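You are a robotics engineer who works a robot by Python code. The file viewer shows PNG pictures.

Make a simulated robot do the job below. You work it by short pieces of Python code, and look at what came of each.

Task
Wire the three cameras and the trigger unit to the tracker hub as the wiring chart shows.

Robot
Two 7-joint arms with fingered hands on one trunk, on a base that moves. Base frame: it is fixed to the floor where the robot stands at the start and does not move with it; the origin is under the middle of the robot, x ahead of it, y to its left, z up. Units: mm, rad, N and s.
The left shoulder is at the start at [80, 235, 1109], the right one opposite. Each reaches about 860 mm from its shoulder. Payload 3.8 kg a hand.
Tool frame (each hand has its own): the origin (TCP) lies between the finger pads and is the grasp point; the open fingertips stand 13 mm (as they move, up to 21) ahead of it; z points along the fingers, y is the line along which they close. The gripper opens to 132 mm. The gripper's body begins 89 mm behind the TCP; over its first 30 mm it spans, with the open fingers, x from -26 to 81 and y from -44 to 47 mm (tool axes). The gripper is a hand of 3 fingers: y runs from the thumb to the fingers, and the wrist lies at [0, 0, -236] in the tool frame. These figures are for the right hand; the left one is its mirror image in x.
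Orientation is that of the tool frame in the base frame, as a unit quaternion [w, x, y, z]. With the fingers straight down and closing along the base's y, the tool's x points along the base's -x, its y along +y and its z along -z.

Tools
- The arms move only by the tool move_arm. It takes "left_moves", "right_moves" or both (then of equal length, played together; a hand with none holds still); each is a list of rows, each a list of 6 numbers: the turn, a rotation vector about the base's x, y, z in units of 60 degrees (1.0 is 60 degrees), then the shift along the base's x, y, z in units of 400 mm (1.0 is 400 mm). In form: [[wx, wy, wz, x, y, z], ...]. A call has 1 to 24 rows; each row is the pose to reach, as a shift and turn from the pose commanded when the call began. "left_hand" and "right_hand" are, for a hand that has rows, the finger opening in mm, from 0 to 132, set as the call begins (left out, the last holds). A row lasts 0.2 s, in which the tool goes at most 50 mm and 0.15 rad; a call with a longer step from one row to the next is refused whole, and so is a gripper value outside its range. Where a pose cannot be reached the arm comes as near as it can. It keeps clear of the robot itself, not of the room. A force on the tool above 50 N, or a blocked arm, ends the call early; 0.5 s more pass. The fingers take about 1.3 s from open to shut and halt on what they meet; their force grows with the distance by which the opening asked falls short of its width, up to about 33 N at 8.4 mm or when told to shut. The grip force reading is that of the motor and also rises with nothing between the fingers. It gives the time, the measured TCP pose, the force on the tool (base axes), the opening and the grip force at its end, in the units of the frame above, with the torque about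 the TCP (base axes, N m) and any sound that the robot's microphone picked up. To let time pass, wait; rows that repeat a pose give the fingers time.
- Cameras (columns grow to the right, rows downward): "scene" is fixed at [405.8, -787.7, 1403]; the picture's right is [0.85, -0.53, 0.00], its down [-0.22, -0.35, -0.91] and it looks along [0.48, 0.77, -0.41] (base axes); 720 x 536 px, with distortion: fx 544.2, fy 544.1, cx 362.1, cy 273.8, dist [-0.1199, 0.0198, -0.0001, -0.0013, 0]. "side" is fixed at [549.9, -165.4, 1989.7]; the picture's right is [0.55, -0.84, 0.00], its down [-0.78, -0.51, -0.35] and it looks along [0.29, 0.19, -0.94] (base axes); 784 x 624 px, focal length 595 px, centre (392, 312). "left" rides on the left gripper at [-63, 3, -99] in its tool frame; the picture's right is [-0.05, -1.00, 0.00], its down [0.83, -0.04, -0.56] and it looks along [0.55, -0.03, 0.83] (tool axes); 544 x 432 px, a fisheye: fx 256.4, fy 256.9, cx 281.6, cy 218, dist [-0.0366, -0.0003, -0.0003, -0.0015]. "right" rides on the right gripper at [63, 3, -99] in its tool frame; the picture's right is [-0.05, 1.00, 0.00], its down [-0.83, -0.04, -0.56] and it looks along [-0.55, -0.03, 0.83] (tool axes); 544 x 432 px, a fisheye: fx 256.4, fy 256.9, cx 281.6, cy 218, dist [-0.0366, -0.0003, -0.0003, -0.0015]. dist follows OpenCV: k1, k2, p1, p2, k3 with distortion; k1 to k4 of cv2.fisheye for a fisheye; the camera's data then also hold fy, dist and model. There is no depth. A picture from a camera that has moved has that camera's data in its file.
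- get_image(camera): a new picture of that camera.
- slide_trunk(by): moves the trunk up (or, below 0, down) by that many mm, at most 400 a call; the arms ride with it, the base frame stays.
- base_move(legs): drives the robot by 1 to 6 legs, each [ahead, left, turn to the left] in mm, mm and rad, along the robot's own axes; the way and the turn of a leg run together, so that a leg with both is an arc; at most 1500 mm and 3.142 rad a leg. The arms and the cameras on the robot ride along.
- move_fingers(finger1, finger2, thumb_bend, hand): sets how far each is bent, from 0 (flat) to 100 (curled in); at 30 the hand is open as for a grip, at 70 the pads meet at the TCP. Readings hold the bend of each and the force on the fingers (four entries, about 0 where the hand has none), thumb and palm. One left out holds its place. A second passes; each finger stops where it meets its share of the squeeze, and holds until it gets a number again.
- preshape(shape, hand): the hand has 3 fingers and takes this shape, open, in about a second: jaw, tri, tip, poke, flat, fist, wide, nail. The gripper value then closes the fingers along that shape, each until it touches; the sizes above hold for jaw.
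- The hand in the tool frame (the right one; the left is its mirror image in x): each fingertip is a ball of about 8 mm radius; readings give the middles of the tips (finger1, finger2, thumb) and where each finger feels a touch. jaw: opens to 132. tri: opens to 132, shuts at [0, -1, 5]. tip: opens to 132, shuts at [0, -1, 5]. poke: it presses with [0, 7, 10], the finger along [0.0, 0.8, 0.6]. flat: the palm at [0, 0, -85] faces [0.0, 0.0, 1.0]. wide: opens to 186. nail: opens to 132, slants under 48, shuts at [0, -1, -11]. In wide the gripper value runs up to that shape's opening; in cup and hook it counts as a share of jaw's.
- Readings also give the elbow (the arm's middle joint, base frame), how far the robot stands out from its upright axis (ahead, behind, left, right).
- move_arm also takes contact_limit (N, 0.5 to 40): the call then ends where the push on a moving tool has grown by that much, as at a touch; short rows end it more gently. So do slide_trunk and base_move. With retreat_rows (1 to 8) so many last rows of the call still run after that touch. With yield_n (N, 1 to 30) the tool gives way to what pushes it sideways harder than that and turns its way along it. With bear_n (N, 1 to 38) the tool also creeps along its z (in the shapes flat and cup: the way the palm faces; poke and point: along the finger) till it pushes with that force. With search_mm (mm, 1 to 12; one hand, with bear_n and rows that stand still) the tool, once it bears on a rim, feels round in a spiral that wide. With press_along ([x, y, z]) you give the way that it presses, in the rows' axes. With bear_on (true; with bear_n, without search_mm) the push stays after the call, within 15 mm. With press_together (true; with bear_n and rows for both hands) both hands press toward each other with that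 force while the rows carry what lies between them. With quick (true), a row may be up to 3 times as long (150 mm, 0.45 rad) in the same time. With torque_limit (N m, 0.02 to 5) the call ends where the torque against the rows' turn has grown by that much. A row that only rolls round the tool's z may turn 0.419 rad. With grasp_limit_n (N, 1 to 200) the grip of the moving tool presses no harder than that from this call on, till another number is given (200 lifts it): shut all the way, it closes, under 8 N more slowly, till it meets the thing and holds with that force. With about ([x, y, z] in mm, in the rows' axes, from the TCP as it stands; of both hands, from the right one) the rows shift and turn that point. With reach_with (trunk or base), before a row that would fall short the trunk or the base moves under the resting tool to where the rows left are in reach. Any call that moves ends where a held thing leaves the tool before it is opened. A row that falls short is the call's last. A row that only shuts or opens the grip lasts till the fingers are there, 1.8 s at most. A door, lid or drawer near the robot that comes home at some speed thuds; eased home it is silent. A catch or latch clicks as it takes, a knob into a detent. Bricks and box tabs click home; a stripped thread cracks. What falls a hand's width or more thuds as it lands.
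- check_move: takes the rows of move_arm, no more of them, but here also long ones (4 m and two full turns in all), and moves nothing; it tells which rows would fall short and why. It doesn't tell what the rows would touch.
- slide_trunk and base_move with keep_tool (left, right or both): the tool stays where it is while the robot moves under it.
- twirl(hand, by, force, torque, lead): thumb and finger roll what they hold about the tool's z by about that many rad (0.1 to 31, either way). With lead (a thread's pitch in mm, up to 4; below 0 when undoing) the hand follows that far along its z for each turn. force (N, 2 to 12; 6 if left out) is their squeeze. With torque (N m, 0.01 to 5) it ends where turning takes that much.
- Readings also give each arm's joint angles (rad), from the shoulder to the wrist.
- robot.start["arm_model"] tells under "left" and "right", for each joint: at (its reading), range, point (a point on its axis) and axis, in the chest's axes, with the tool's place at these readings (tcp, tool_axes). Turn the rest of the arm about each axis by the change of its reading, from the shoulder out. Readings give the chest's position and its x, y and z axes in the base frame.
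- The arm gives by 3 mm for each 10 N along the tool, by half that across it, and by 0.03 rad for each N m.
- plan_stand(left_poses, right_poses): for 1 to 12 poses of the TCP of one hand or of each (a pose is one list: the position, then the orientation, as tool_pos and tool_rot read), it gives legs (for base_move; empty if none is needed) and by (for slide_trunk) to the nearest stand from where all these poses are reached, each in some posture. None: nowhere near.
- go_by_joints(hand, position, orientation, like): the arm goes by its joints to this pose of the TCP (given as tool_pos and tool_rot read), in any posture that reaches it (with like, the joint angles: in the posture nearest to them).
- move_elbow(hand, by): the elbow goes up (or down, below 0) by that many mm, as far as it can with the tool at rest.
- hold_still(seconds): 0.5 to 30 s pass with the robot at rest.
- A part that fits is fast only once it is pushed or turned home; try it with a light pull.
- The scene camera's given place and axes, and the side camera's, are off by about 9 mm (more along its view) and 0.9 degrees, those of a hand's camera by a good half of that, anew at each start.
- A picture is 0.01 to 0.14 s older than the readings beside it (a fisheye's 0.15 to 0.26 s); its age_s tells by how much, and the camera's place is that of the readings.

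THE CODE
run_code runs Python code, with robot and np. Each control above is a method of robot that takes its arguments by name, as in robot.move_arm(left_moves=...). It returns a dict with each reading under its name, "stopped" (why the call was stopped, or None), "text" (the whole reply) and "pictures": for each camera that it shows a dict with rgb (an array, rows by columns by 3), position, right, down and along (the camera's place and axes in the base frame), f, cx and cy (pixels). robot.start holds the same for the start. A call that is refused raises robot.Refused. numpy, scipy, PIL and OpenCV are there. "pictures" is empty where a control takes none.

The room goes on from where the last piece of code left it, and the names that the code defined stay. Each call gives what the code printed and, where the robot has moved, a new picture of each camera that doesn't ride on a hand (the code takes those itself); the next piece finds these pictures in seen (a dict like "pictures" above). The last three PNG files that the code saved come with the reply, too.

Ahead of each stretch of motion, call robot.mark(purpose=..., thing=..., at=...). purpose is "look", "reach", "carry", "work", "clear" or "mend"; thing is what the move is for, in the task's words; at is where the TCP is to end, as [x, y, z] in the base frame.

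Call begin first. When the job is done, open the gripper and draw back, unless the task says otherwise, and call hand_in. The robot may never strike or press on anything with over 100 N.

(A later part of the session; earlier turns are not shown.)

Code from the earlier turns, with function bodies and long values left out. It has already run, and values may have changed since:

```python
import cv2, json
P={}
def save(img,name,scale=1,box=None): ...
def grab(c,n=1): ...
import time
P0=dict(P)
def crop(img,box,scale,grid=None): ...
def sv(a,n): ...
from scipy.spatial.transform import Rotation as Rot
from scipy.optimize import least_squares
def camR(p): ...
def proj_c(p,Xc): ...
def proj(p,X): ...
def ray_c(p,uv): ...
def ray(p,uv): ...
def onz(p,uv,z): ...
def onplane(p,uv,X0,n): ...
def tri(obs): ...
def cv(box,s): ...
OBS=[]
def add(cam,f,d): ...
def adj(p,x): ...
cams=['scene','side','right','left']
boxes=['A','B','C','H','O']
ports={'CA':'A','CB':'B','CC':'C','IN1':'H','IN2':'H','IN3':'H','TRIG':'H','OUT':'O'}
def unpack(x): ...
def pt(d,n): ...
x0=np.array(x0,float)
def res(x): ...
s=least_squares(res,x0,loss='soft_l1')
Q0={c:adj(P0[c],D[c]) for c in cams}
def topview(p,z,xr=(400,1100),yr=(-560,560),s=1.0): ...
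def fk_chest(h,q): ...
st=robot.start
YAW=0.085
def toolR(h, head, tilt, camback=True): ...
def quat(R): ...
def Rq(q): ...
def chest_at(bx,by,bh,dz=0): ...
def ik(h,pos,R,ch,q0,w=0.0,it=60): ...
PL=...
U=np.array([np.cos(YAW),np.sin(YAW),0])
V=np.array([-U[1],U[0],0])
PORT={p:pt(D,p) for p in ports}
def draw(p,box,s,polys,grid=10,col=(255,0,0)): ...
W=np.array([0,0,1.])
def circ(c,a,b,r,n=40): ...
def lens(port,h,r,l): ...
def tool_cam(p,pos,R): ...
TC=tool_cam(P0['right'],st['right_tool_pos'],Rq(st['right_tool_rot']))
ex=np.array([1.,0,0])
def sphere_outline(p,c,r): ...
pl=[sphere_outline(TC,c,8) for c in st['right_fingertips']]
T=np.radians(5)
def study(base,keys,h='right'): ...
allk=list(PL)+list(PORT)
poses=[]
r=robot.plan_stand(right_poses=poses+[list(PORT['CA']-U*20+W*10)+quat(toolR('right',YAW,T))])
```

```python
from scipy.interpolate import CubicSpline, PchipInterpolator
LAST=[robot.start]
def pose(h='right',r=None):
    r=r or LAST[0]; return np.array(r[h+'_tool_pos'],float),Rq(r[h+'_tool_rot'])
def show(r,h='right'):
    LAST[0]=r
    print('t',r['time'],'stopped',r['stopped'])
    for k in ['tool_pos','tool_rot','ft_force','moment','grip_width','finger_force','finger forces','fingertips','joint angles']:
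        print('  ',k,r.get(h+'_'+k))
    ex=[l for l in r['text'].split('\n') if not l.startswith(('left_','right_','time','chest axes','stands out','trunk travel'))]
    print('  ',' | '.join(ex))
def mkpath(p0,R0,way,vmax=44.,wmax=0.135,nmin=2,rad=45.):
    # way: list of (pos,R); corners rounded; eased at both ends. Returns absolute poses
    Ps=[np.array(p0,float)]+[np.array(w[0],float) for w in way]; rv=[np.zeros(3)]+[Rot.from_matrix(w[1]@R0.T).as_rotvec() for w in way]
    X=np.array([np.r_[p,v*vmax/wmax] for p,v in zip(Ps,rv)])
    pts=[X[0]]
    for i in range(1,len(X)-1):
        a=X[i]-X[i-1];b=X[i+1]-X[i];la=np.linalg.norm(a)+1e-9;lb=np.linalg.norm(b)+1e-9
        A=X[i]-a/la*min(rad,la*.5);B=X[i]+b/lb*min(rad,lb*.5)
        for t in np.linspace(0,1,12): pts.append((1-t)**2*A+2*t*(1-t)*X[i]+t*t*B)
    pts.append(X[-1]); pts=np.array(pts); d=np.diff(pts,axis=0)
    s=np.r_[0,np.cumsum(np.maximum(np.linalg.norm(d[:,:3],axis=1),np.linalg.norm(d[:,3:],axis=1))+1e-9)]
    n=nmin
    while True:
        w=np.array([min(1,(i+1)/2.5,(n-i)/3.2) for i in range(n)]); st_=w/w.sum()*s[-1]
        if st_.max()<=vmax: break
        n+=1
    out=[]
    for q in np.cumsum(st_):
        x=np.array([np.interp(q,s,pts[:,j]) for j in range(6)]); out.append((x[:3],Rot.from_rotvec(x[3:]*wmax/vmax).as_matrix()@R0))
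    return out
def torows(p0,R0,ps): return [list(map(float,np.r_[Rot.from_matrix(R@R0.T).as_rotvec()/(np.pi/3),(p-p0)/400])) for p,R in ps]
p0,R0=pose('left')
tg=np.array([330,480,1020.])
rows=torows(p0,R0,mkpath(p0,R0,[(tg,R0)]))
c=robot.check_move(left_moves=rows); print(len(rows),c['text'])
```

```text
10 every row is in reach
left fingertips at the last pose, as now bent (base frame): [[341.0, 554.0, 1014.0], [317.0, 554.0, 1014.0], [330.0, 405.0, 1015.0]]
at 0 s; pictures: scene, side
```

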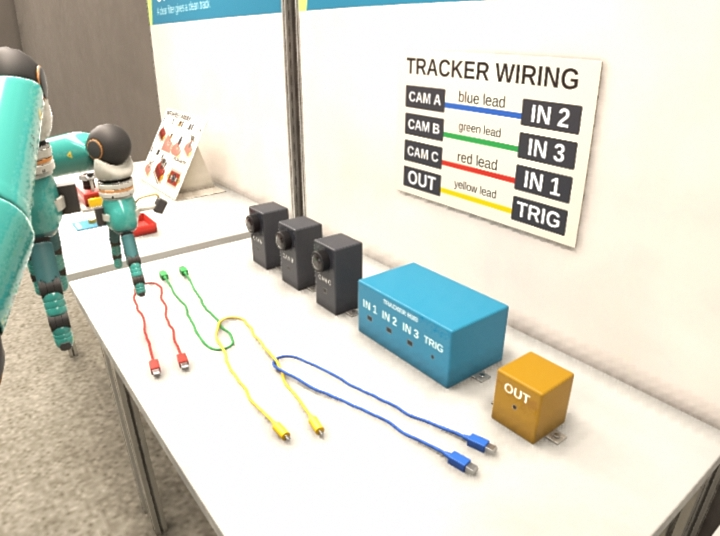

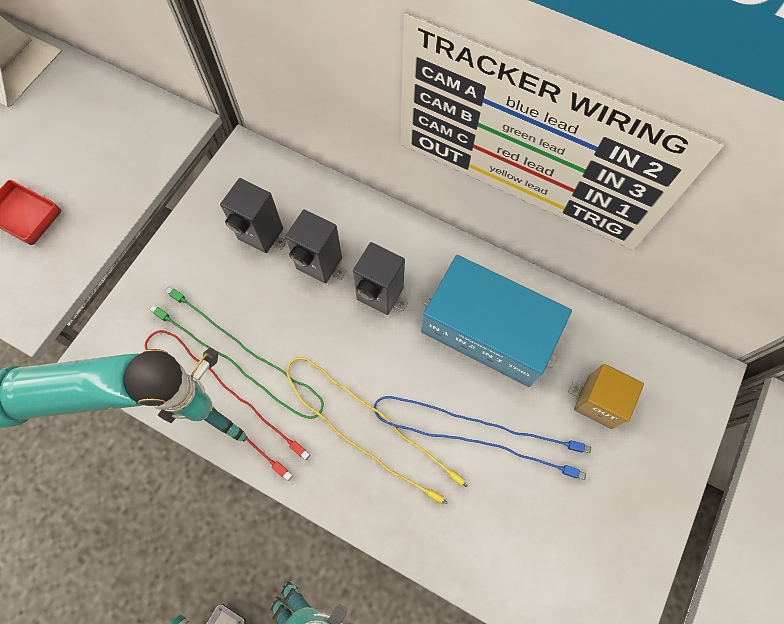

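```python
robot.mark(purpose='clear',thing='idle left hand, out of the way of the cameras',at=list(map(float,tg)))
r=robot.move_arm(left_moves=rows); show(r,'left')
robot.mark(purpose='reach',thing='blue lead (step up to the table)',at=[728.,134.,1117.])
r=robot.base_move(legs=[[310,138,0.28]]); show(r)
print(r['left_tool_pos'],r['stands out'])
VIEWS=[dict(p=P0['right'],pos=np.array(st['right_tool_pos']),R=Rq(st['right_tool_rot']))]
def look(n=3,name='h.png',scale=2):
    ims=[];ps=[];Rs=[]
    time.sleep(0.3)
    for i in range(n):
        r=robot.get_image(camera='right'); p=r['pictures']['right']; ims.append(p['rgb'].astype(np.float32))
    p=dict(p); p['rgb']=np.clip(np.mean(ims,0)+.5,0,255).astype(np.uint8)
    rr=r if 'right_tool_pos' in r else LAST[0]
    v=dict(p=p,pos=np.array(rr['right_tool_pos'],float),R=Rq(rr['right_tool_rot']),tips=rr.get('right_fingertips')); VIEWS.append(v)
    if name: sv(crop(p['rgb'],(0,0,544,432),scale,40),name)
    print('view',len(VIEWS)-1,v['pos'],'own readings' if rr is r else 'last readings'); return v
v=look()
print(tool_cam(v['p'],v['pos'],v['R'])['position'])
```

```text
t 2.4 stopped None
   tool_pos [329.6, 479.3, 1019.4]
   tool_rot [0.0, 0.0, 1.0, -0.001]
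   ft_force [-0.8, 0.1, 0.4]
   moment [-0.01, 0.01, 0.0]
   grip_width 131.9
   finger_force 0.1
   finger forces [0.0, 0.1, 0.0, 0.0, 0.1, 0.0]
   fingertips [[-12.0, 73.9, 4.3], [12.2, 74.5, 5.2], [0.2, -74.9, 4.1]]
   joint angles [1.717, 2.222, -1.143, 2.023, -1.14, 1.632, -1.295]
   left joints allow a turn about the tool's z of: [1.745, -4.538] | robot x, y, heading: [-0.3, 0.7, -0.003] | chest position: [33.0, 0.9, 1101.6]
t 4.7 stopped None
   tool_pos [724.3, 134.3, 1118.3]
   tool_rot [0.001, -0.139, 0.99, 0.001]
   ft_force [-0.3, -0.1, 0.1]
   moment [0.03, -0.04, 0.02]
   grip_width 131.6
   finger_force 0.1
   finger forces [0.0, 0.0, 0.0, 0.1, 0.0, 0.1]
   fingertips [[12.0, 73.9, 4.9], [-11.7, 74.6, 4.9], [0.0, -75.8, 3.4]]
   joint angles [2.098, 1.173, -0.876, 1.888, 2.053, -2.007, -0.211]
   robot x, y, heading: [290.0, 180.6, 0.284] | chest position: [320.9, 188.5, 1102.0]
[473.5, 731.0, 1020.8] [449.0, 280.0, 605.0, 490.0]
view 1 [ 724.3  134.3 1118.3] last readings
[ 59.1    2.6  -98.03]
at 5 s; pictures: scene, side, h.png
```

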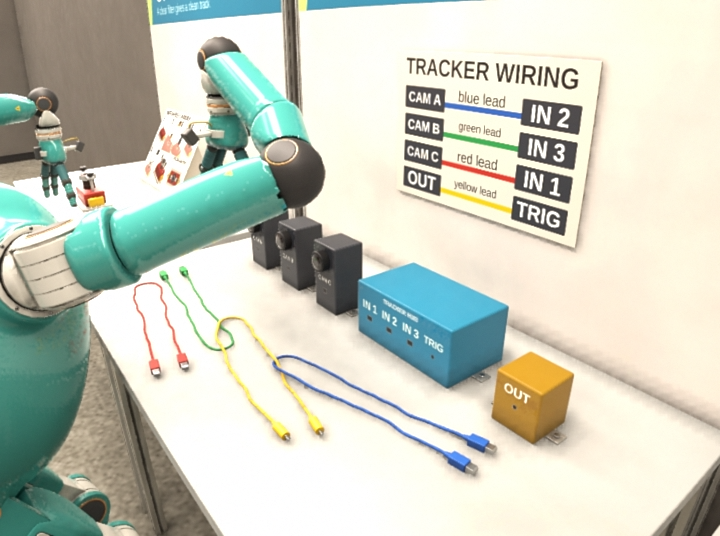

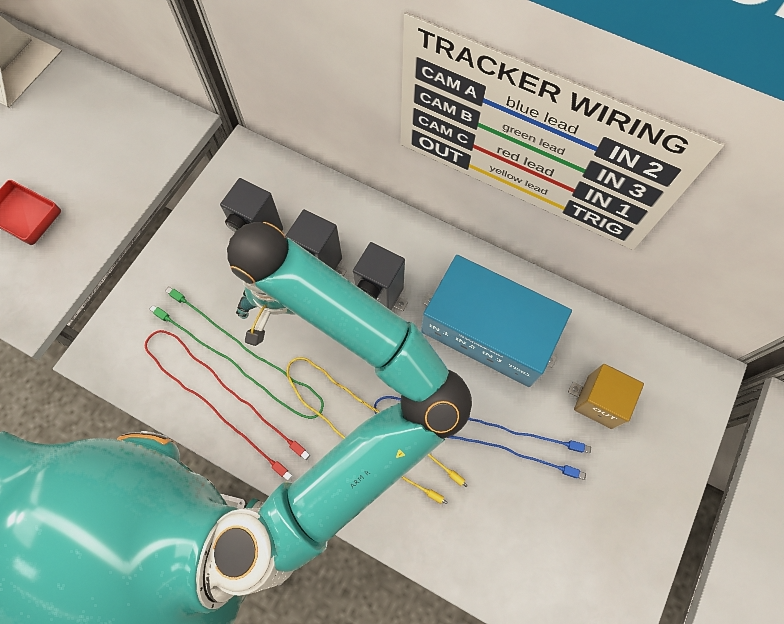

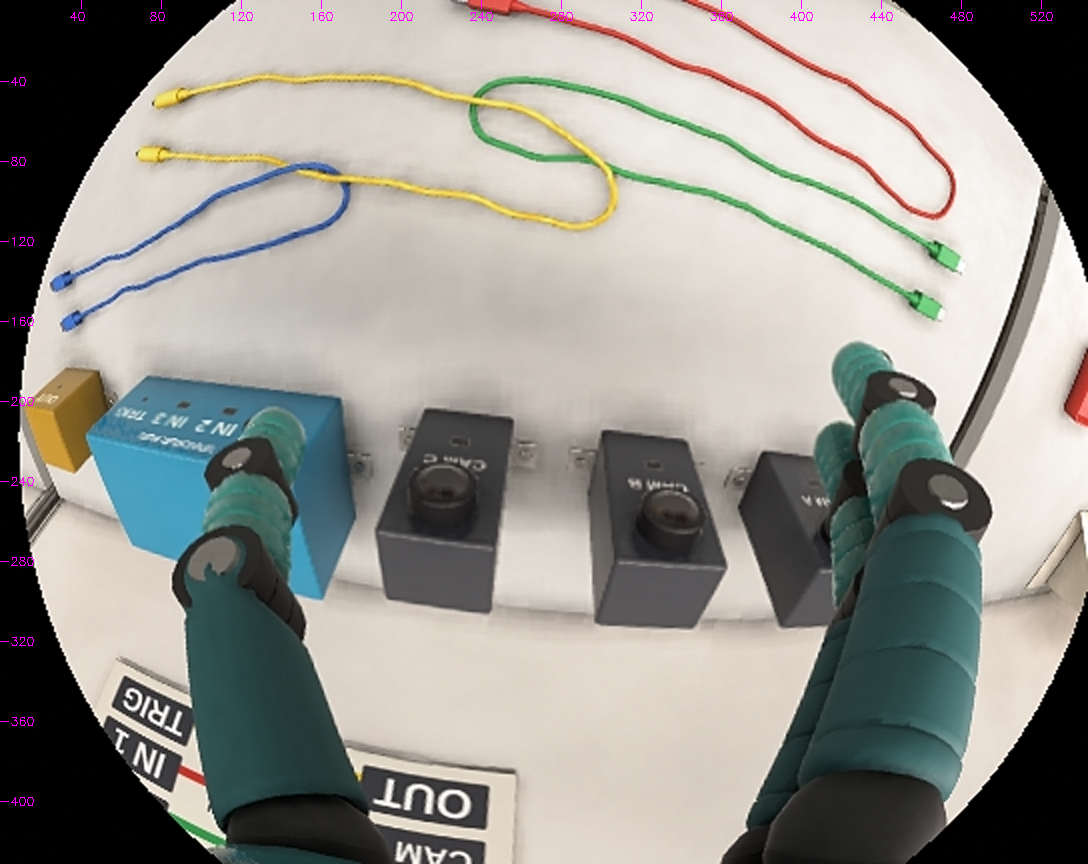

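```python
def gripR(head,tilt=np.radians(5),roll=0.):
    R=toolR('right',head,tilt); u=np.array([np.cos(head),np.sin(head),0])
    return Rot.from_rotvec(u*roll).as_matrix()@R   # roll>0: the thumb side goes lower
CMD=[None]
def go(way,hand=None,vmax=44.,check=True,rad=45.,hold=0,**kw):
    p0,R0=CMD[0] if CMD[0] is not None else pose()
    ps=mkpath(p0,R0,way,vmax=vmax,rad=rad); ps+= [ps[-1]]*hold
    rows=torows(p0,R0,ps)
    assert len(rows)<=24,len(rows)
    if check:
        c=robot.check_move(right_moves=rows)
        if 'every row is in reach' not in c['text']: print(c['text']); raise RuntimeError('reach')
    if hand is not None: kw['right_hand']=hand
    r=robot.move_arm(right_moves=rows,**kw); show(r)
    CMD[0]=ps[-1] if not r['stopped'] else None
    return r
R=gripR(-1.27,roll=np.radians(1.5)); print(R)
tg=np.array([864,-362,975.])
robot.mark(purpose='reach',thing='blue lead, far plug',at=list(map(float,tg)))
r=go([(np.array([850,-300,1030.]),gripR(-1.15)),(tg,R)],hand=26,rad=120)
v=look(); print(tool_cam(v['p'],v['pos'],v['R'])['position'])
```

```text
[[-0.29  0.95  0.05]
 [ 0.95  0.3  -0.08]
 [-0.09  0.03 -1.  ]]
t 8.2 stopped None
   tool_pos [866.6, -361.8, 974.9]
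   tool_rot [0.04, 0.591, 0.806, -0.016]
   ft_force [0.2, 0.5, 0.0]
   moment [0.01, -0.01, 0.01]
   grip_width 25.4
   finger_force 0.0
   finger forces [0.1, 0.1, 0.1, 0.0, 0.0, 0.1]
   fingertips [[12.6, 20.3, 4.5], [-12.0, 21.1, 5.7], [-0.2, -22.1, 4.6]]
   joint angles [1.607, 1.946, -1.309, 1.225, 1.819, -1.527, -0.33]
   right joints allow a turn about the tool's z of: [3.316, -2.618] | robot x, y, heading: [290.6, 179.9, 0.278] | chest position: [323.0, 191.0, 1103.6]
view 2 [ 866.6 -361.8  974.9] last readings
[ 61.61   6.31 -98.97]
at 8 s; pictures: scene, side, h.png
```

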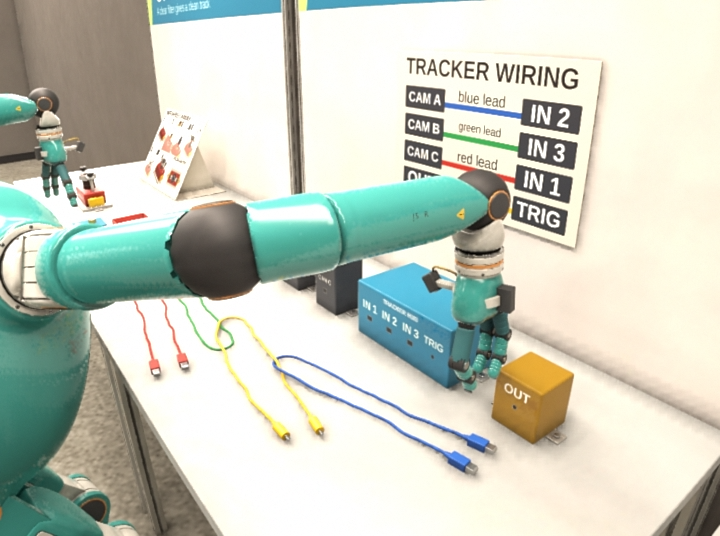

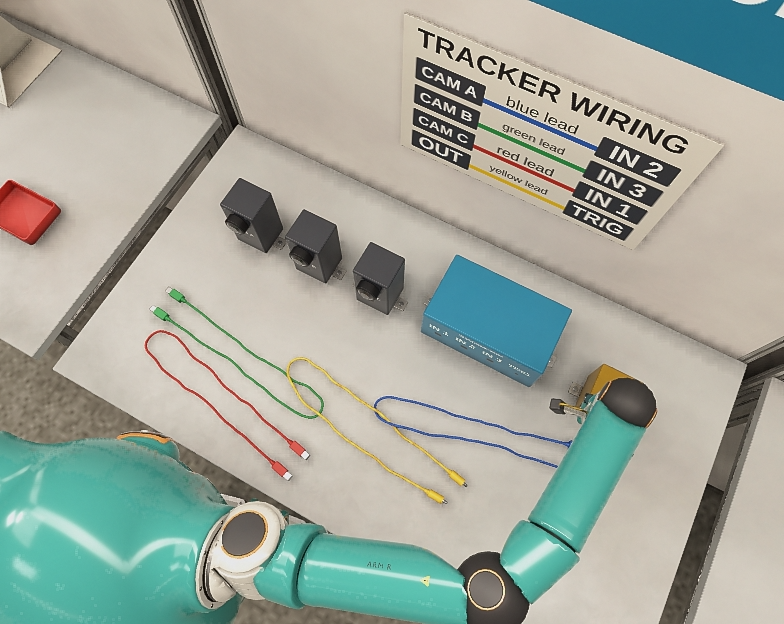

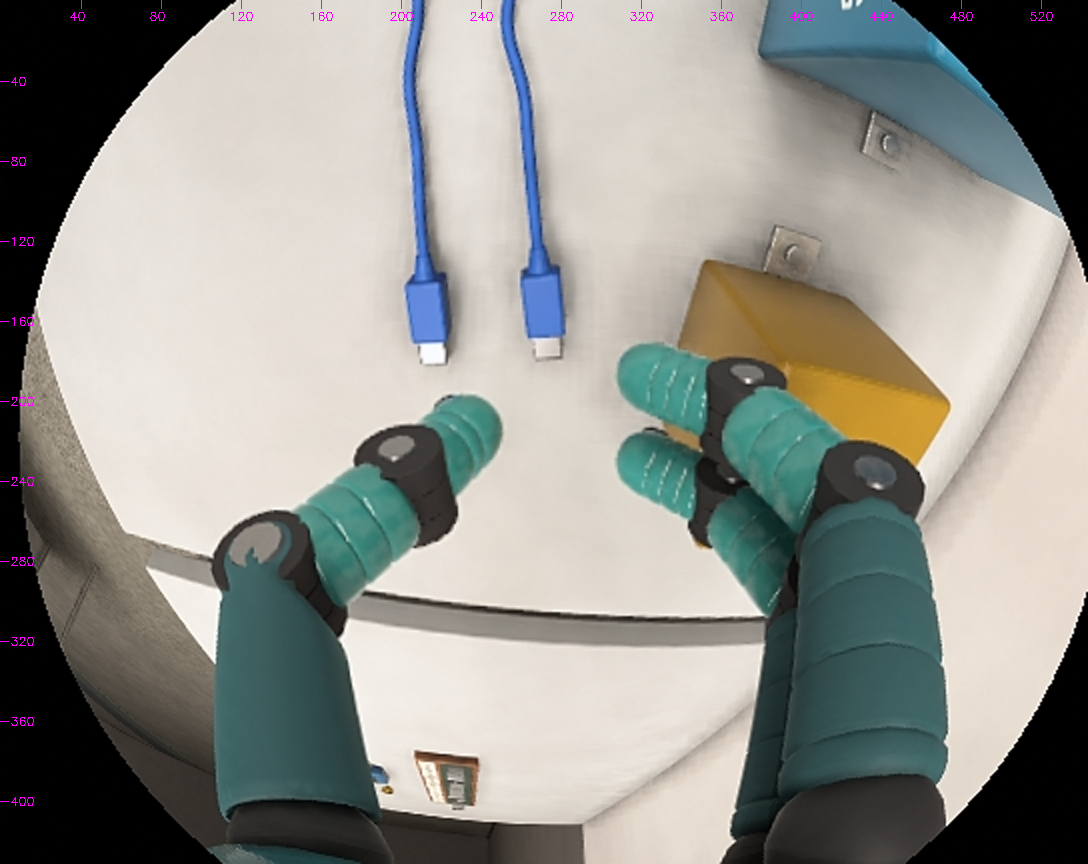

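```python
r=robot.get_image(camera='right'); print(r['text'], r['pictures']['right']['position'], v['p']['position'])
r=robot.hold_still(seconds=0.5); show(r)
r2=robot.get_image(camera='right'); print(r2['pictures']['right']['position'])
t_=tool_cam(r2['pictures']['right'],*pose()); print(t_['position'],camR(t_).T.round(4).tolist())
for w in VIEWS: print(camR(tool_cam(w['p'],w['pos'],w['R'])).T.round(4).tolist())
cp=np.array(r['chest position']);cR=np.array(r['chest axes']).T
p,Rk,_,_=fk_chest('right',r['right_joint angles']); print('fk',cp+cR@p)
print(r['pictures'].keys())
```

```text
taken [ 849.7 -294.1 1068.5] [ 849.7 -294.1 1068.5]
t 8.7 stopped None
   tool_pos [866.6, -361.6, 975.0]
   tool_rot [0.042, 0.592, 0.805, -0.017]
   ft_force [0.2, 0.2, 0.0]
   moment [-0.03, 0.01, -0.02]
   grip_width 25.4
   finger_force 0.0
   finger forces [0.0, 0.0, 0.0, 0.0, 0.1, 0.0]
   fingertips [[12.6, 20.3, 4.5], [-12.0, 21.1, 5.7], [-0.2, -22.1, 4.6]]
   joint angles [1.607, 1.946, -1.309, 1.227, 1.819, -1.527, -0.33]
   robot x, y, heading: [290.6, 179.9, 0.278] | chest position: [323.1, 190.9, 1103.6]
[ 849.6 -293.8 1068.7]
[ 61.3    6.14 -99.35] [[-0.0524, 0.9986, -0.0009], [-0.8317, -0.0442, -0.5534], [-0.5527, -0.0283, 0.8329]]
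[[-0.0524, 0.9986, 0.003], [-0.8312, -0.042, -0.5544], [-0.5535, -0.0315, 0.8322]]
[[-0.0501, 0.9987, -0.0006], [-0.8316, -0.042, -0.5538], [-0.5531, -0.0272, 0.8327]]
[[-0.0556, 0.9985, -0.0014], [-0.8296, -0.047, -0.5565], [-0.5557, -0.0298, 0.8309]]
fk [ 867.82 -360.14  973.86]
dict_keys([])
at 9 s; pictures: scene, side
```

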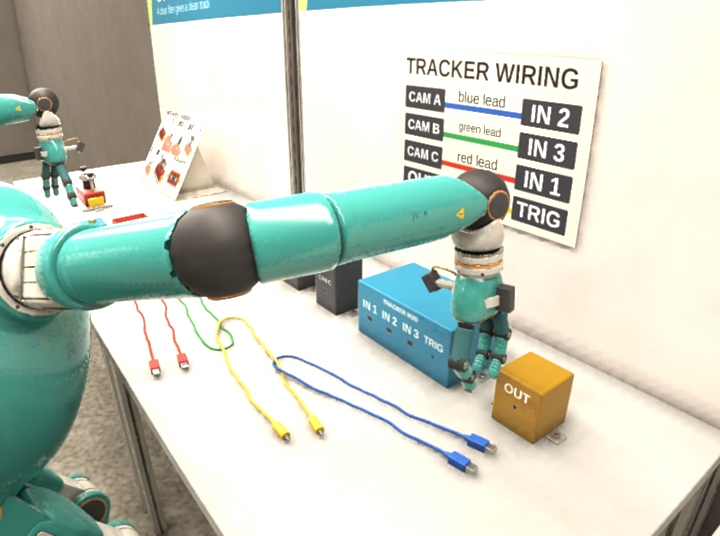

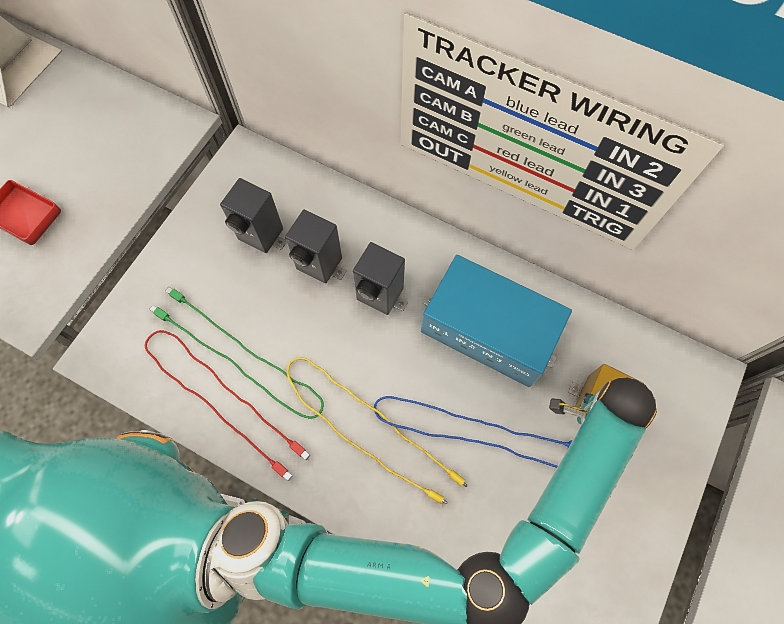

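```python
TN=dict(P0['right']); TN['position']=np.array([63,3,-99.])
Rn=np.mean([camR(tool_cam(w['p'],w['pos'],w['R'])) for w in VIEWS],0); TN['right'],TN['down'],TN['along']=Rn.T
TN['rgb']=v['p']['rgb']
pl=[sphere_outline(TN,c,8) for c in r['right_fingertips']]
sv(draw(TN,(170,110,420,280),5,pl,20),'a.png')
sv(crop(VIEWS[1]['p']['rgb'],(10,170,270,320),5,20),'b.png')
sv(crop(VIEWS[1]['p']['rgb'],(270,110,500,320),5,20),'c.png')
```

```text
at 9 s; pictures: a.png, b.png, c.png
```

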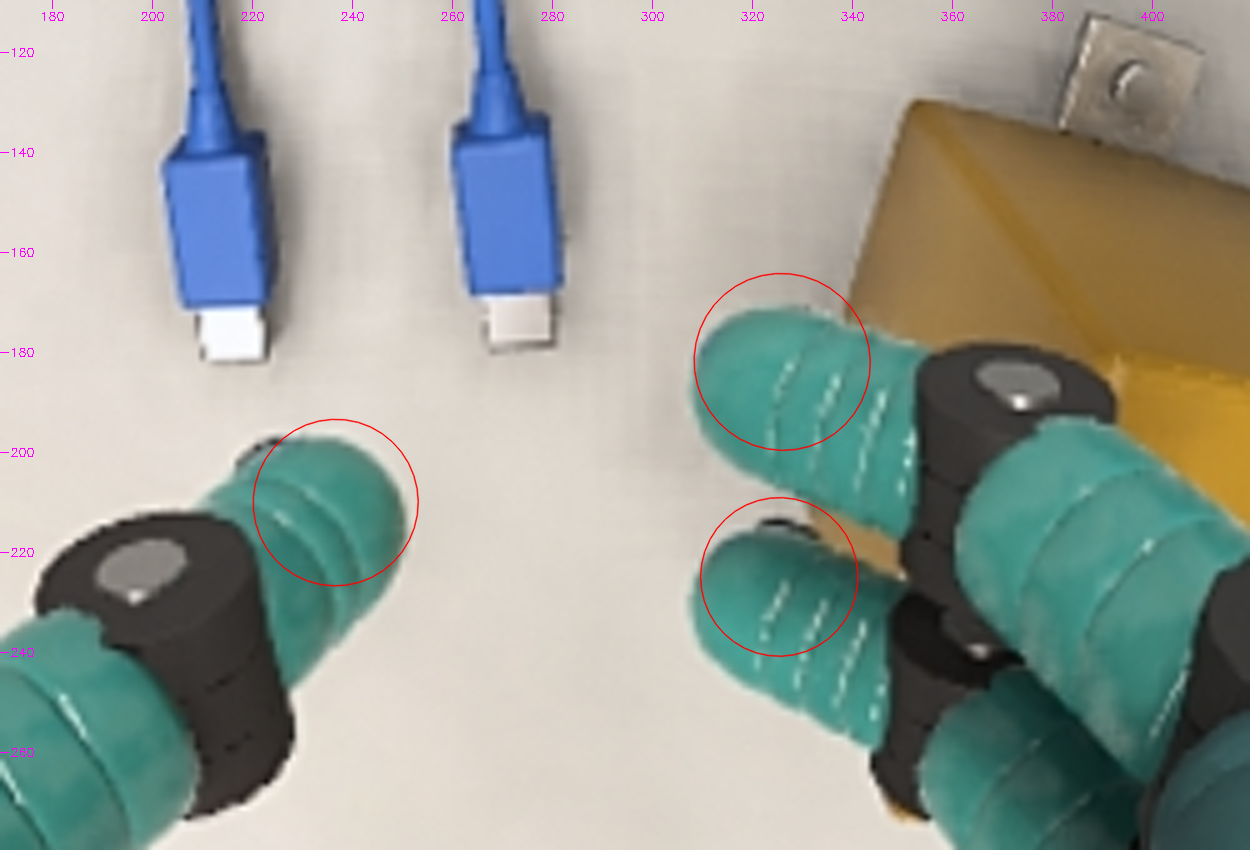

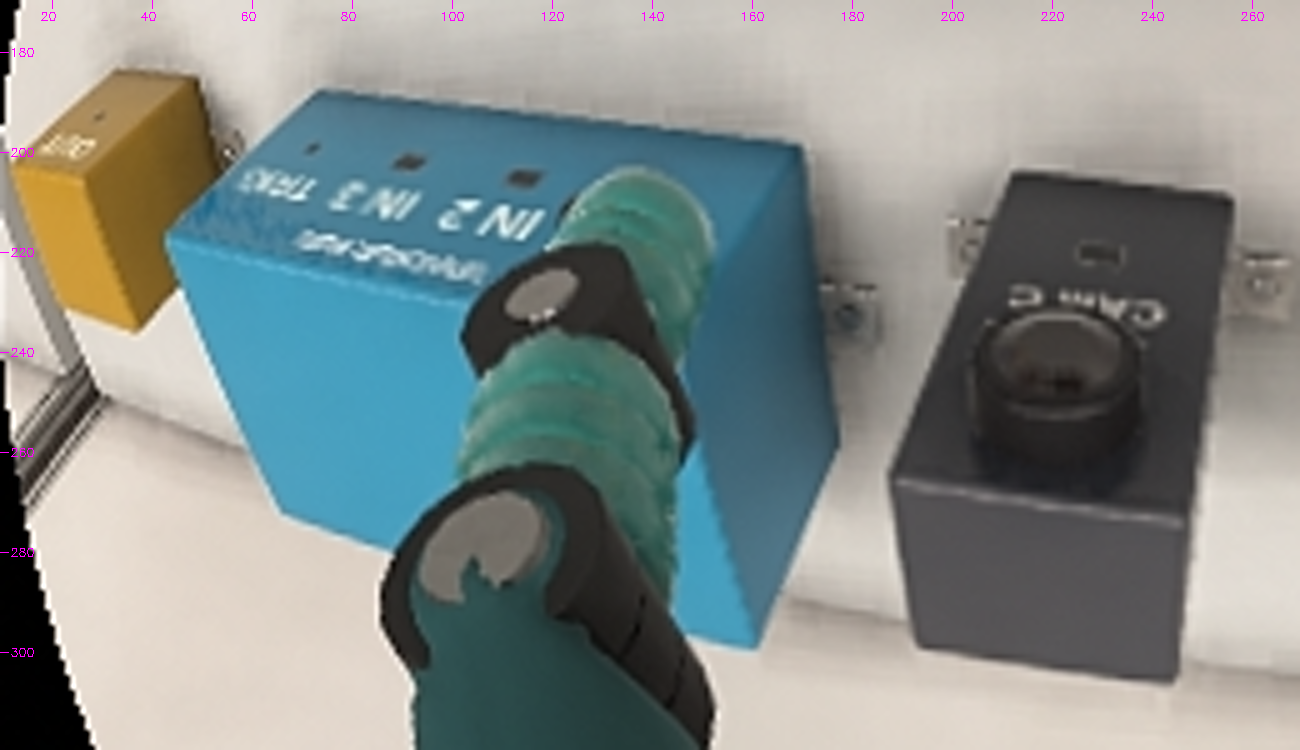

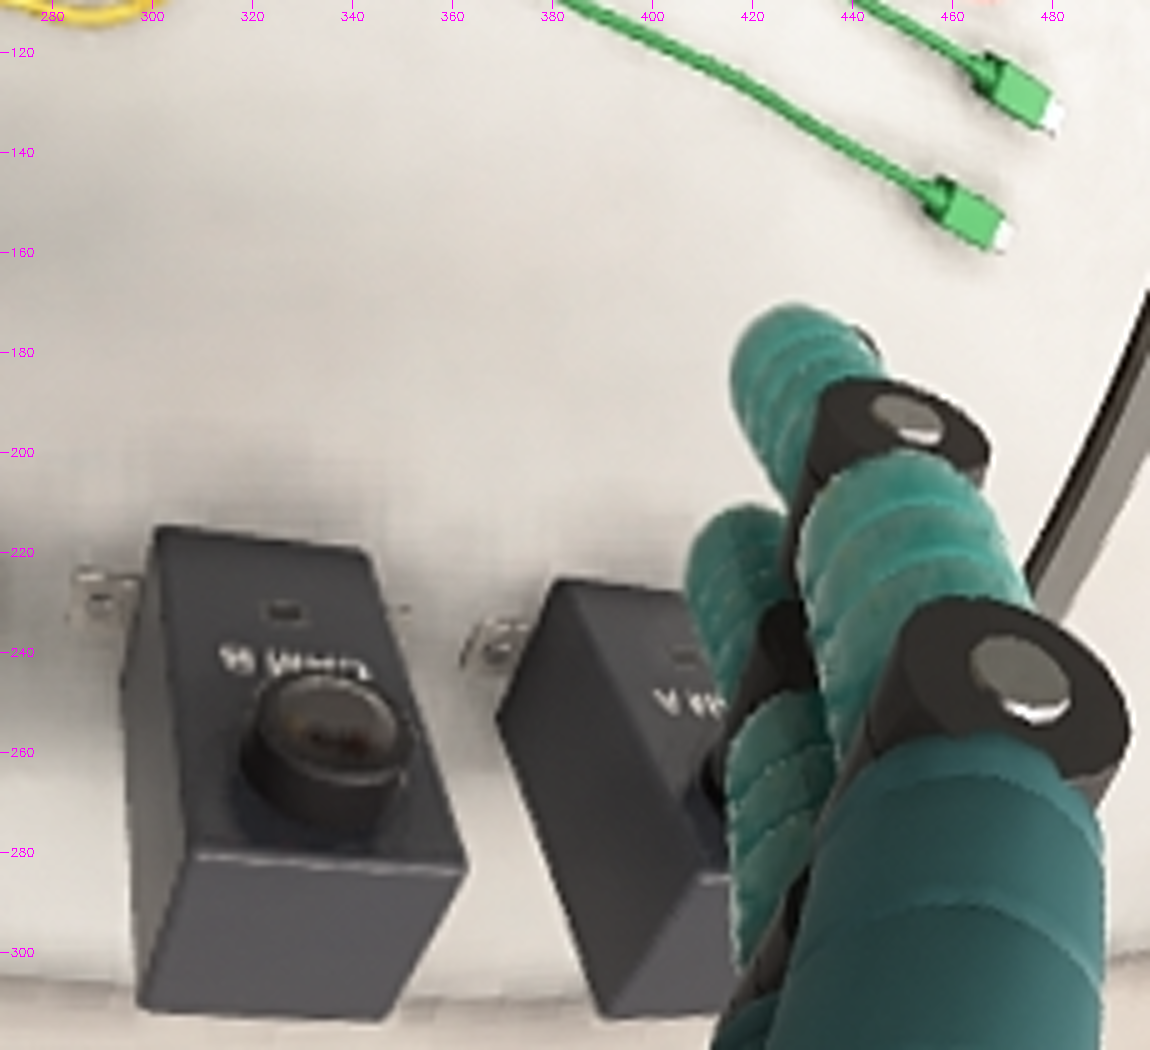

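```python
OBS=[(0 if c=='right' else c,k,uv) for c,k,uv in OBS]
add(1,cv((10,170),5),{'O.bFR':(120,70),'O.bFL':(197,76),'O.tFL':(84,176),'O.tBL':(138,332),'OUT':(99,117),'H.bFR':(320,88),'H.bFL':(803,146),'H.tFR':(165,236),'H.tBR':(283,514),'H.tBL':(757,650),'H.bBL':(840,445),
 'TRIG':(312,149),'IN3':(409,161),'IN2':(524,178),'C.bFR':(1012,171),'C.bFL':(1233,195),'C.tFR':(889,477),'C.tFL':(1187,517),'C.tBR':(917,646),'C.tBL':(1176,684),'CC':(1100,255)})
add(1,cv((270,110),5),{'B.bFR':(155,525),'B.bFL':(366,548),'B.tFR':(192,854),'B.tFL':(468,868),'B.tBR':(138,1008),'B.tBL':(385,1022),'CB':(283,610),'A.bFR':(555,578),'A.bBR':(496,718),'A.tFR':(700,878),'A.tBR':(600,1018),'CA':(686,658),'g1':(1020,96),'g2':(972,219)})
add(2,cv((0,0),2),{'H.bFR':(758,55),'O.bFL':(705,260),'O.tFL':(787,364),'O.tBL':(950,403),'O.bBL':(848,298)})
add(2,cv((170,110),5),{'b1':(216,232),'b2':(507,218)})
TIPS=[]
def addtip(c,f,pts): TIPS.extend([(np.array(c,float),ray_c(TN,f(*p))) for p in pts])
f=cv((170,110),5); tp=r['right_fingertips']
addtip(tp[2],f,[(300,436),(340,440),(380,463),(400,495),(405,525)])
addtip(tp[0],f,[(790,306),(745,316),(708,343),(691,390),(700,432),(730,465)])
addtip(tp[1],f,[(770,527),(730,538),(702,565),(691,603),(703,645)])
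tp=st['right_fingertips']
addtip(tp[2],cv((10,170),5),[(575,205),(600,180),(640,168),(685,183),(710,220)])
f=cv((270,110),5)
addtip(tp[0],f,[(850,325),(800,303),(760,316),(735,350),(731,385)]); addtip(tp[1],f,[(775,508),(745,504),(710,520),(688,555),(686,585)])
VIEWS[2]['pos'],VIEWS[2]['R']=pose()
def toolpose_from_cam(p):
    R=camR(p)@camR(TN).T; return p['position']-R@TN['position'],R
for w in VIEWS:
    a,b=toolpose_from_cam(w['p']); print(a-w['pos'],Rot.from_matrix(b@w['R'].T).as_rotvec()*1000)
def viewpose(w):
    a,b=toolpose_from_cam(w['p']); return (a+w['pos'])/2,Rot.from_matrix([b,w['R']]).mean().as_matrix()
def handcam(pos,R,mount=None,rgb=None):
    m=mount or MT; q=dict(m); q['position']=pos+R@m['position']; q['right'],q['down'],q['along']=(R@camR(m)).T
    if rgb is not None: q['rgb']=rgb
    return q
NB=len(x0)
def BA(xb,verbose=True):
    hv=sorted(set(o[0] for o in OBS if isinstance(o[0],int))); VP={i:viewpose(VIEWS[i]) for i in hv}
    groups={}
    for c,k,uv in OBS: groups.setdefault(c,[]).append((k,uv))
    def cams_(x):
        d=unpack(x); Q={c:adj(P0[c],d[c]) for c in ('scene','side','left')}; m=adj(TN,d['right']); 
        for j,i in enumerate(hv):
            e=x[NB+1+6*j:NB+7+6*j]; Q[i]=handcam(VP[i][0]+e[:3],Rot.from_rotvec(e[3:]).as_matrix()@VP[i][1],m)
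        return d,Q,m
    def res(x):
        d,Q,m=cams_(x); r=[]
        for c,g in groups.items():
            X=np.array([pt(d,k) for k,_ in g]); uv=np.array([u for _,u in g])
            dist=np.linalg.norm(X-Q[c]['position'],axis=1)
            sg=np.hypot(0.35,np.array([0.2 if k in ports else 0.9 for k,_ in g])*Q[c]['f']/dist)
            r+=list(((proj(Q[c],X)-uv)/sg[:,None]).ravel())
        for c in cams:
            s=1 if c in('scene','side') else .55
            r+=list(d[c][:3]/(np.array([4.5,4.5,7])*s))+list(d[c][3:]/(0.009*s))
        for p in('CA','CB','CC','OUT'): r+=[d[p][0]/0.3]
        for p in ports: r+=[(d[p][1]-d['IN2'][1])/0.5]
        r+=[(d[a][2]-d['r1'][2])/0.7 for a in ('r2','g1','g2','b1','b2')]
        Rm=camR(m)
        r+=[(np.linalg.norm(np.cross(c-m['position'],Rm@dd))-x[NB])/0.8 for c,dd in TIPS]+[(x[NB]-8)/0.3]
        e=x[NB+1:].reshape(-1,6); r+=list((e/np.array([1.2,1.2,1.0,.002,.002,.002])).ravel())
        return np.array(r)
    s=least_squares(res,np.r_[xb[:NB],8,np.zeros(6*len(hv))],loss='soft_l1',x_scale='jac')
    d,Q,m=cams_(s.x)
    if verbose:
        for k,v_ in d.items(): print(k,np.round(v_,4 if k in cams+boxes else 1).tolist())
        print('rms',np.sqrt(np.mean(s.fun**2)),'tipR',s.x[NB],'\nview errs',(s.x[NB+1:].reshape(-1,6)*[1,1,1,1e3,1e3,1e3]).round(1).tolist(),'\nmount',m['position'],camR(m).T.round(4).tolist())
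        for p in ports: print(p,pt(d,p))
    return s.x,d,Q,m
XB,D,Q,MT=BA(s.x)
```

```text
[1.72 0.33 0.48] [-2.61  0.7   0.27]
[ 3.67  0.91 -1.05] [0.62 1.51 2.62]
[ 3.6  -0.7   0.19] [ 2.64 -0.18  0.01]
scene [3.0527, 9.4094, 11.5403, 0.0058, 0.0131, 0.0012]
side [-0.5796, 0.0033, -6.6072, -0.0049, 0.006, -0.0043]
right [0.6191, -2.5958, 3.635, -0.002, 0.0012, -0.0074]
left [7.2145, 3.5464, -0.0478, -0.0017, 0.002, 0.0019]
z0 865.2
A [861.5806, 386.353, 0.0944, 71.2291, 66.4585, 140.581]
B [874.0808, 241.4162, 0.1006, 71.3209, 66.4018, 141.3132]
C [887.0121, 97.6927, 0.0929, 71.8202, 66.8389, 141.248]
H [906.5989, -131.2869, 0.09, 237.0028, 138.2961, 105.8004]
O [929.8916, -380.0117, 0.0905, 77.0905, 77.2246, 85.2988]
r1 [528.5, 59.4, 873.8]
r1t [526.2, 39.6, 871.9]
r2 [576.5, 54.3, 873.7]
r2t [574.4, 34.5, 871.7]
g1 [639.3, 442.3, 873.7]
g2 [687.1, 442.3, 873.9]
b1 [819.4, -389.8, 873.8]
b2 [865.7, -377.0, 873.7]
y1 [645.5, -204.8, 870.6]
y1t [648.5, -227.6, 868.0]
y2 [694.4, -220.4, 870.2]
y2t [692.5, -242.6, 869.9]
CA [0.2, 41.7]
CB [0.1, 41.7]
CC [0.0, 41.6]
IN1 [82.9, 41.6]
IN2 [27.5, 41.7]
IN3 [-27.3, 41.8]
TRIG [-82.4, 41.9]
OUT [-0.0, 41.6]
rms 0.68183563114201 tipR 8.101850722442348 
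view errs [[0.2, -0.5, 0.1, 0.1, -0.0, -0.8], [0.6, 2.8, -0.5, -0.2, -0.5, 0.8], [-0.5, -0.0, 0.2, 0.2, -0.5, -0.3]] 
mount [ 63.11   3.62 -94.54] [[-0.0459, 0.9989, 0.0035], [-0.83, -0.0362, -0.5566], [-0.5558, -0.0284, 0.8308]]
CA [861.57 386.51 906.9 ]
CB [874.07 241.56 906.86]
CC [887.01  97.74 906.82]
IN1 [899.15 -48.74 906.78]
IN2 [ 904.13 -103.91  906.88]
IN3 [ 909.05 -158.44  906.94]
TRIG [ 914.01 -213.37  907.07]
OUT [ 929.89 -380.01  906.75]
at 9 s; pictures: none, as the robot has not moved
```

```python
PORT={p:pt(D,p) for p in ports}; YAW=0.091; U=np.array([np.cos(YAW),np.sin(YAW),0]);V=np.array([-U[1],U[0],0])
f=cv((170,110),5); c2=Q[2]; c2['rgb']=VIEWS[2]['p']['rgb']
for nm,cs,tp_ in [('b2',[(453,143),(550,137),(564,291),(468,296)],[(489,350),(555,348)]),('b1',[(163,163),(262,156),(270,303),(183,308)],[(203,361),(267,361)])]:
    c=np.array([onz(c2,f(*a),874.5) for a in cs]); t=np.array([onz(c2,f(*a),872.5) for a in tp_])
    d=(c[2]+c[3]-c[0]-c[1])/2
    print(nm,c.mean(0),'L',np.linalg.norm(d),'W',np.linalg.norm(c[0]-c[1]),np.linalg.norm(c[2]-c[3]),'head',np.arctan2(d[1],d[0]),'tip',(t.mean(0)-c.mean(0))@d/np.linalg.norm(d),np.linalg.norm(t[0]-t[1]))
for n,uv,x in [('thDIP',f(141,567),10),('thPIP',(127,271),12.5),('f1DIP',f(1018,381),22),('f1PIP',(437,236),23.5),('f1MCP',(437,425),24),('thMCP',(153,435),13)]:
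    print(n,onplane(MT,uv,ex*x,ex))
for n,uv,x in [('thDIP',(118,229),10),('thPIP',(106,277),12.5),('f1DIP',(451,194),22),('f1PIP',(474,245),23.5)]:
    print('open',n,onplane(MT,uv,ex*x,ex))
sv(crop(c2['rgb'],(190,110,300,195),11,10),'a.png')
P['scene']=grab('scene',3)
sv(crop(P['scene']['rgb'],(410,250,560,490),5,20),'b.png')
```

```text
b2 [ 866.14 -377.11  874.5 ] L 27.56516234198868 W 15.186652331138324 15.977989755957184 head -1.247427923953973 tip 25.708757217119857 11.37429749663754
b1 [ 820.   -390.11  874.5 ] L 26.90587578363456 W 16.628306336776824 15.472901440539465 head -1.3511677976195862 tip 25.660607895740483 11.694371165655435
thDIP [ 10.   -31.64 -16.44]
thPIP [ 12.5  -48.77 -46.3 ]
f1DIP [ 22.    34.99 -14.06]
f1PIP [ 23.5   44.39 -46.98]
f1MCP [ 24.    25.21 -93.41]
thMCP [ 13.   -23.58 -93.31]
open thDIP [ 10.   -70.61 -19.12]
open thPIP [ 12.5  -56.55 -49.87]
open f1DIP [ 22.    67.39 -20.64]
open f1PIP [ 23.5  55.6 -52.4]
at 9 s; pictures: a.png, b.png
```

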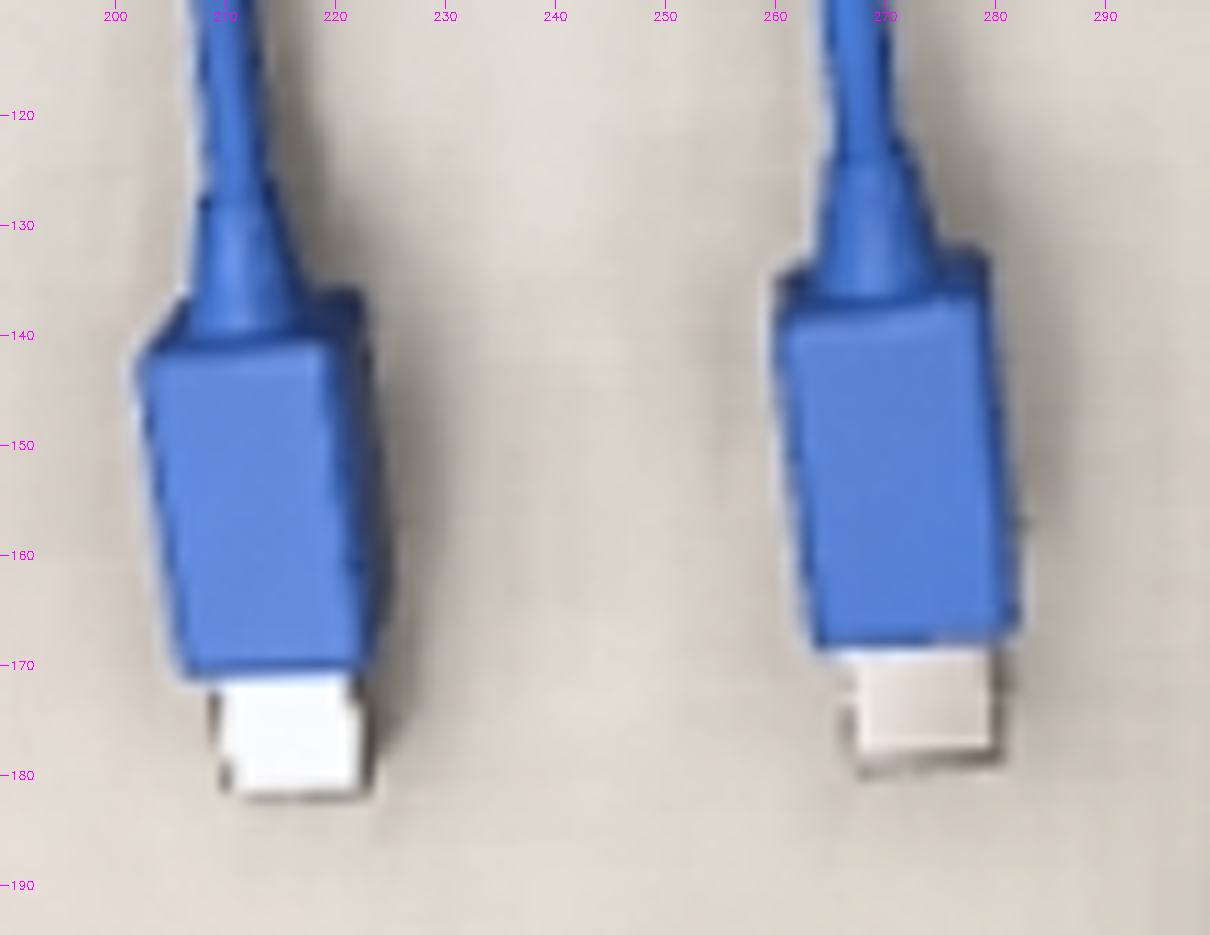

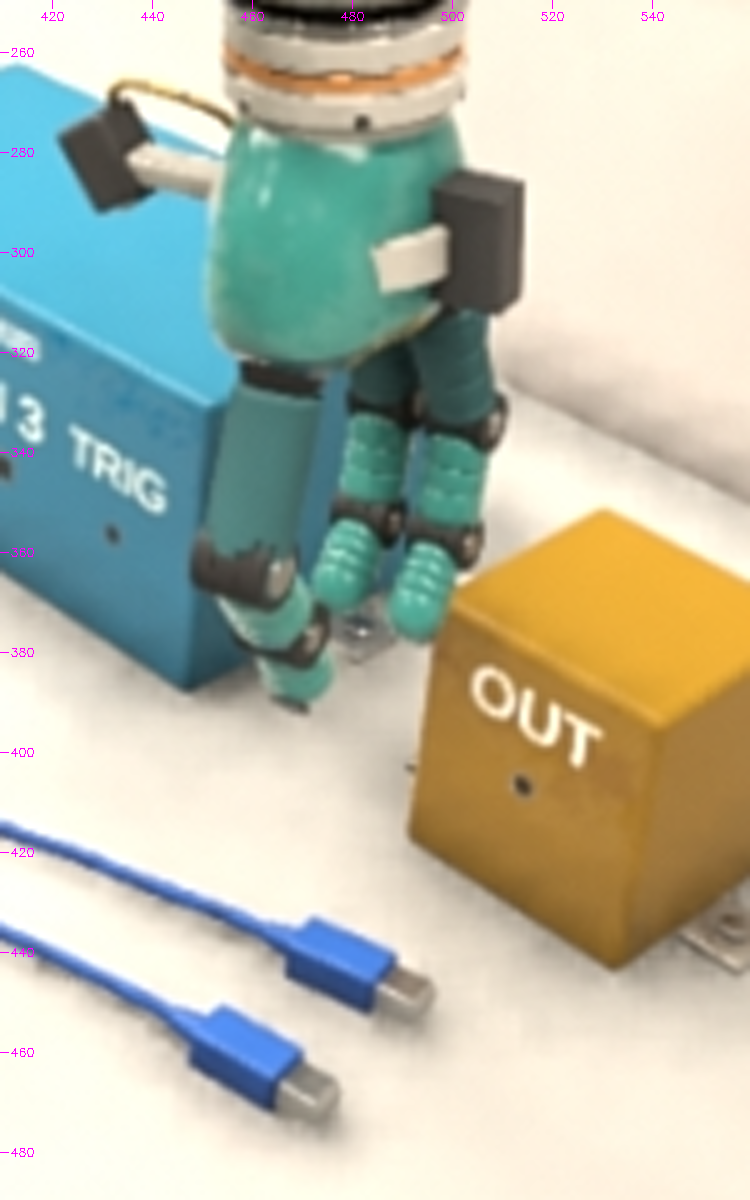

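```python
pos,R=viewpose(VIEWS[2]); SC=tool_cam(Q['scene'],pos,R); SC['rgb']=P['scene']['rgb']
f=cv((410,250),5); ey=np.array([0,1.,0])
for y in(-10,-15,-20): print(y,[onplane(SC,f(*a),ey*y,ey).round(0) for a in [(492,314),(437,295),(490,185),(437,178)]])
def boxl(lo,hi):
    c=[np.array([x,y,z]) for x in(lo[0],hi[0]) for y in(lo[1],hi[1]) for z in(lo[2],hi[2])]
    return [np.array([c[i],c[j]]) for i in range(8) for j in range(i+1,8) if bin(i^j).count('1')==1]
pl=[sphere_outline(SC,c,8) for c in r['right_fingertips']]+boxl((-26,-44,-119),(26,47,-89))
sv(draw(SC,(410,250,560,420),6,pl,20),'a.png')
# clearance of the fingers to the trigger unit at the grasp
Rg=gripR(-1.25,roll=np.radians(1.5)); u=np.array([np.cos(-1.25),np.sin(-1.25),0])
pg=np.array([866.1,-377.1,874.5])-u*6-Rg@np.array([0,0,5.])
for c,rad in [((-12,45,-47),13),((-23,45,-47),10),((-12,35,-14),11),((-12,34,-75),13),((-28,46,-89),0)]:
    X=pg+Rg@np.array(c); print(c,X,'gap',-(X-PORT['OUT'])@U-rad)
```

```text
-10 [array([ -43.,  -10., -107.]), array([ -29.,  -10., -109.]), array([ -42.,  -10., -141.]), array([ -28.,  -10., -139.])]
-15 [array([ -46.,  -15., -110.]), array([ -31.,  -15., -111.]), array([ -44.,  -15., -143.]), array([ -31.,  -15., -142.])]
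-20 [array([ -48.,  -20., -113.]), array([ -34.,  -20., -114.]), array([ -47.,  -20., -145.]), array([ -33.,  -20., -144.])]
(-12, 45, -47) [ 907.93 -364.7   928.51] gap 7.4840632952038995
(-23, 45, -47) [ 911.36 -375.11  929.47] gap 8.012462927728645
(-12, 35, -14) [ 900.16 -370.31  895.38] gap 17.724799293288854
(-12, 34, -75) [ 896.03 -366.08  956.1 ] gap 19.458068734587762
(-28, 46, -89) [ 911.67 -376.4   971.75] gap 17.815881412720273
at 9 s; pictures: a.png
```

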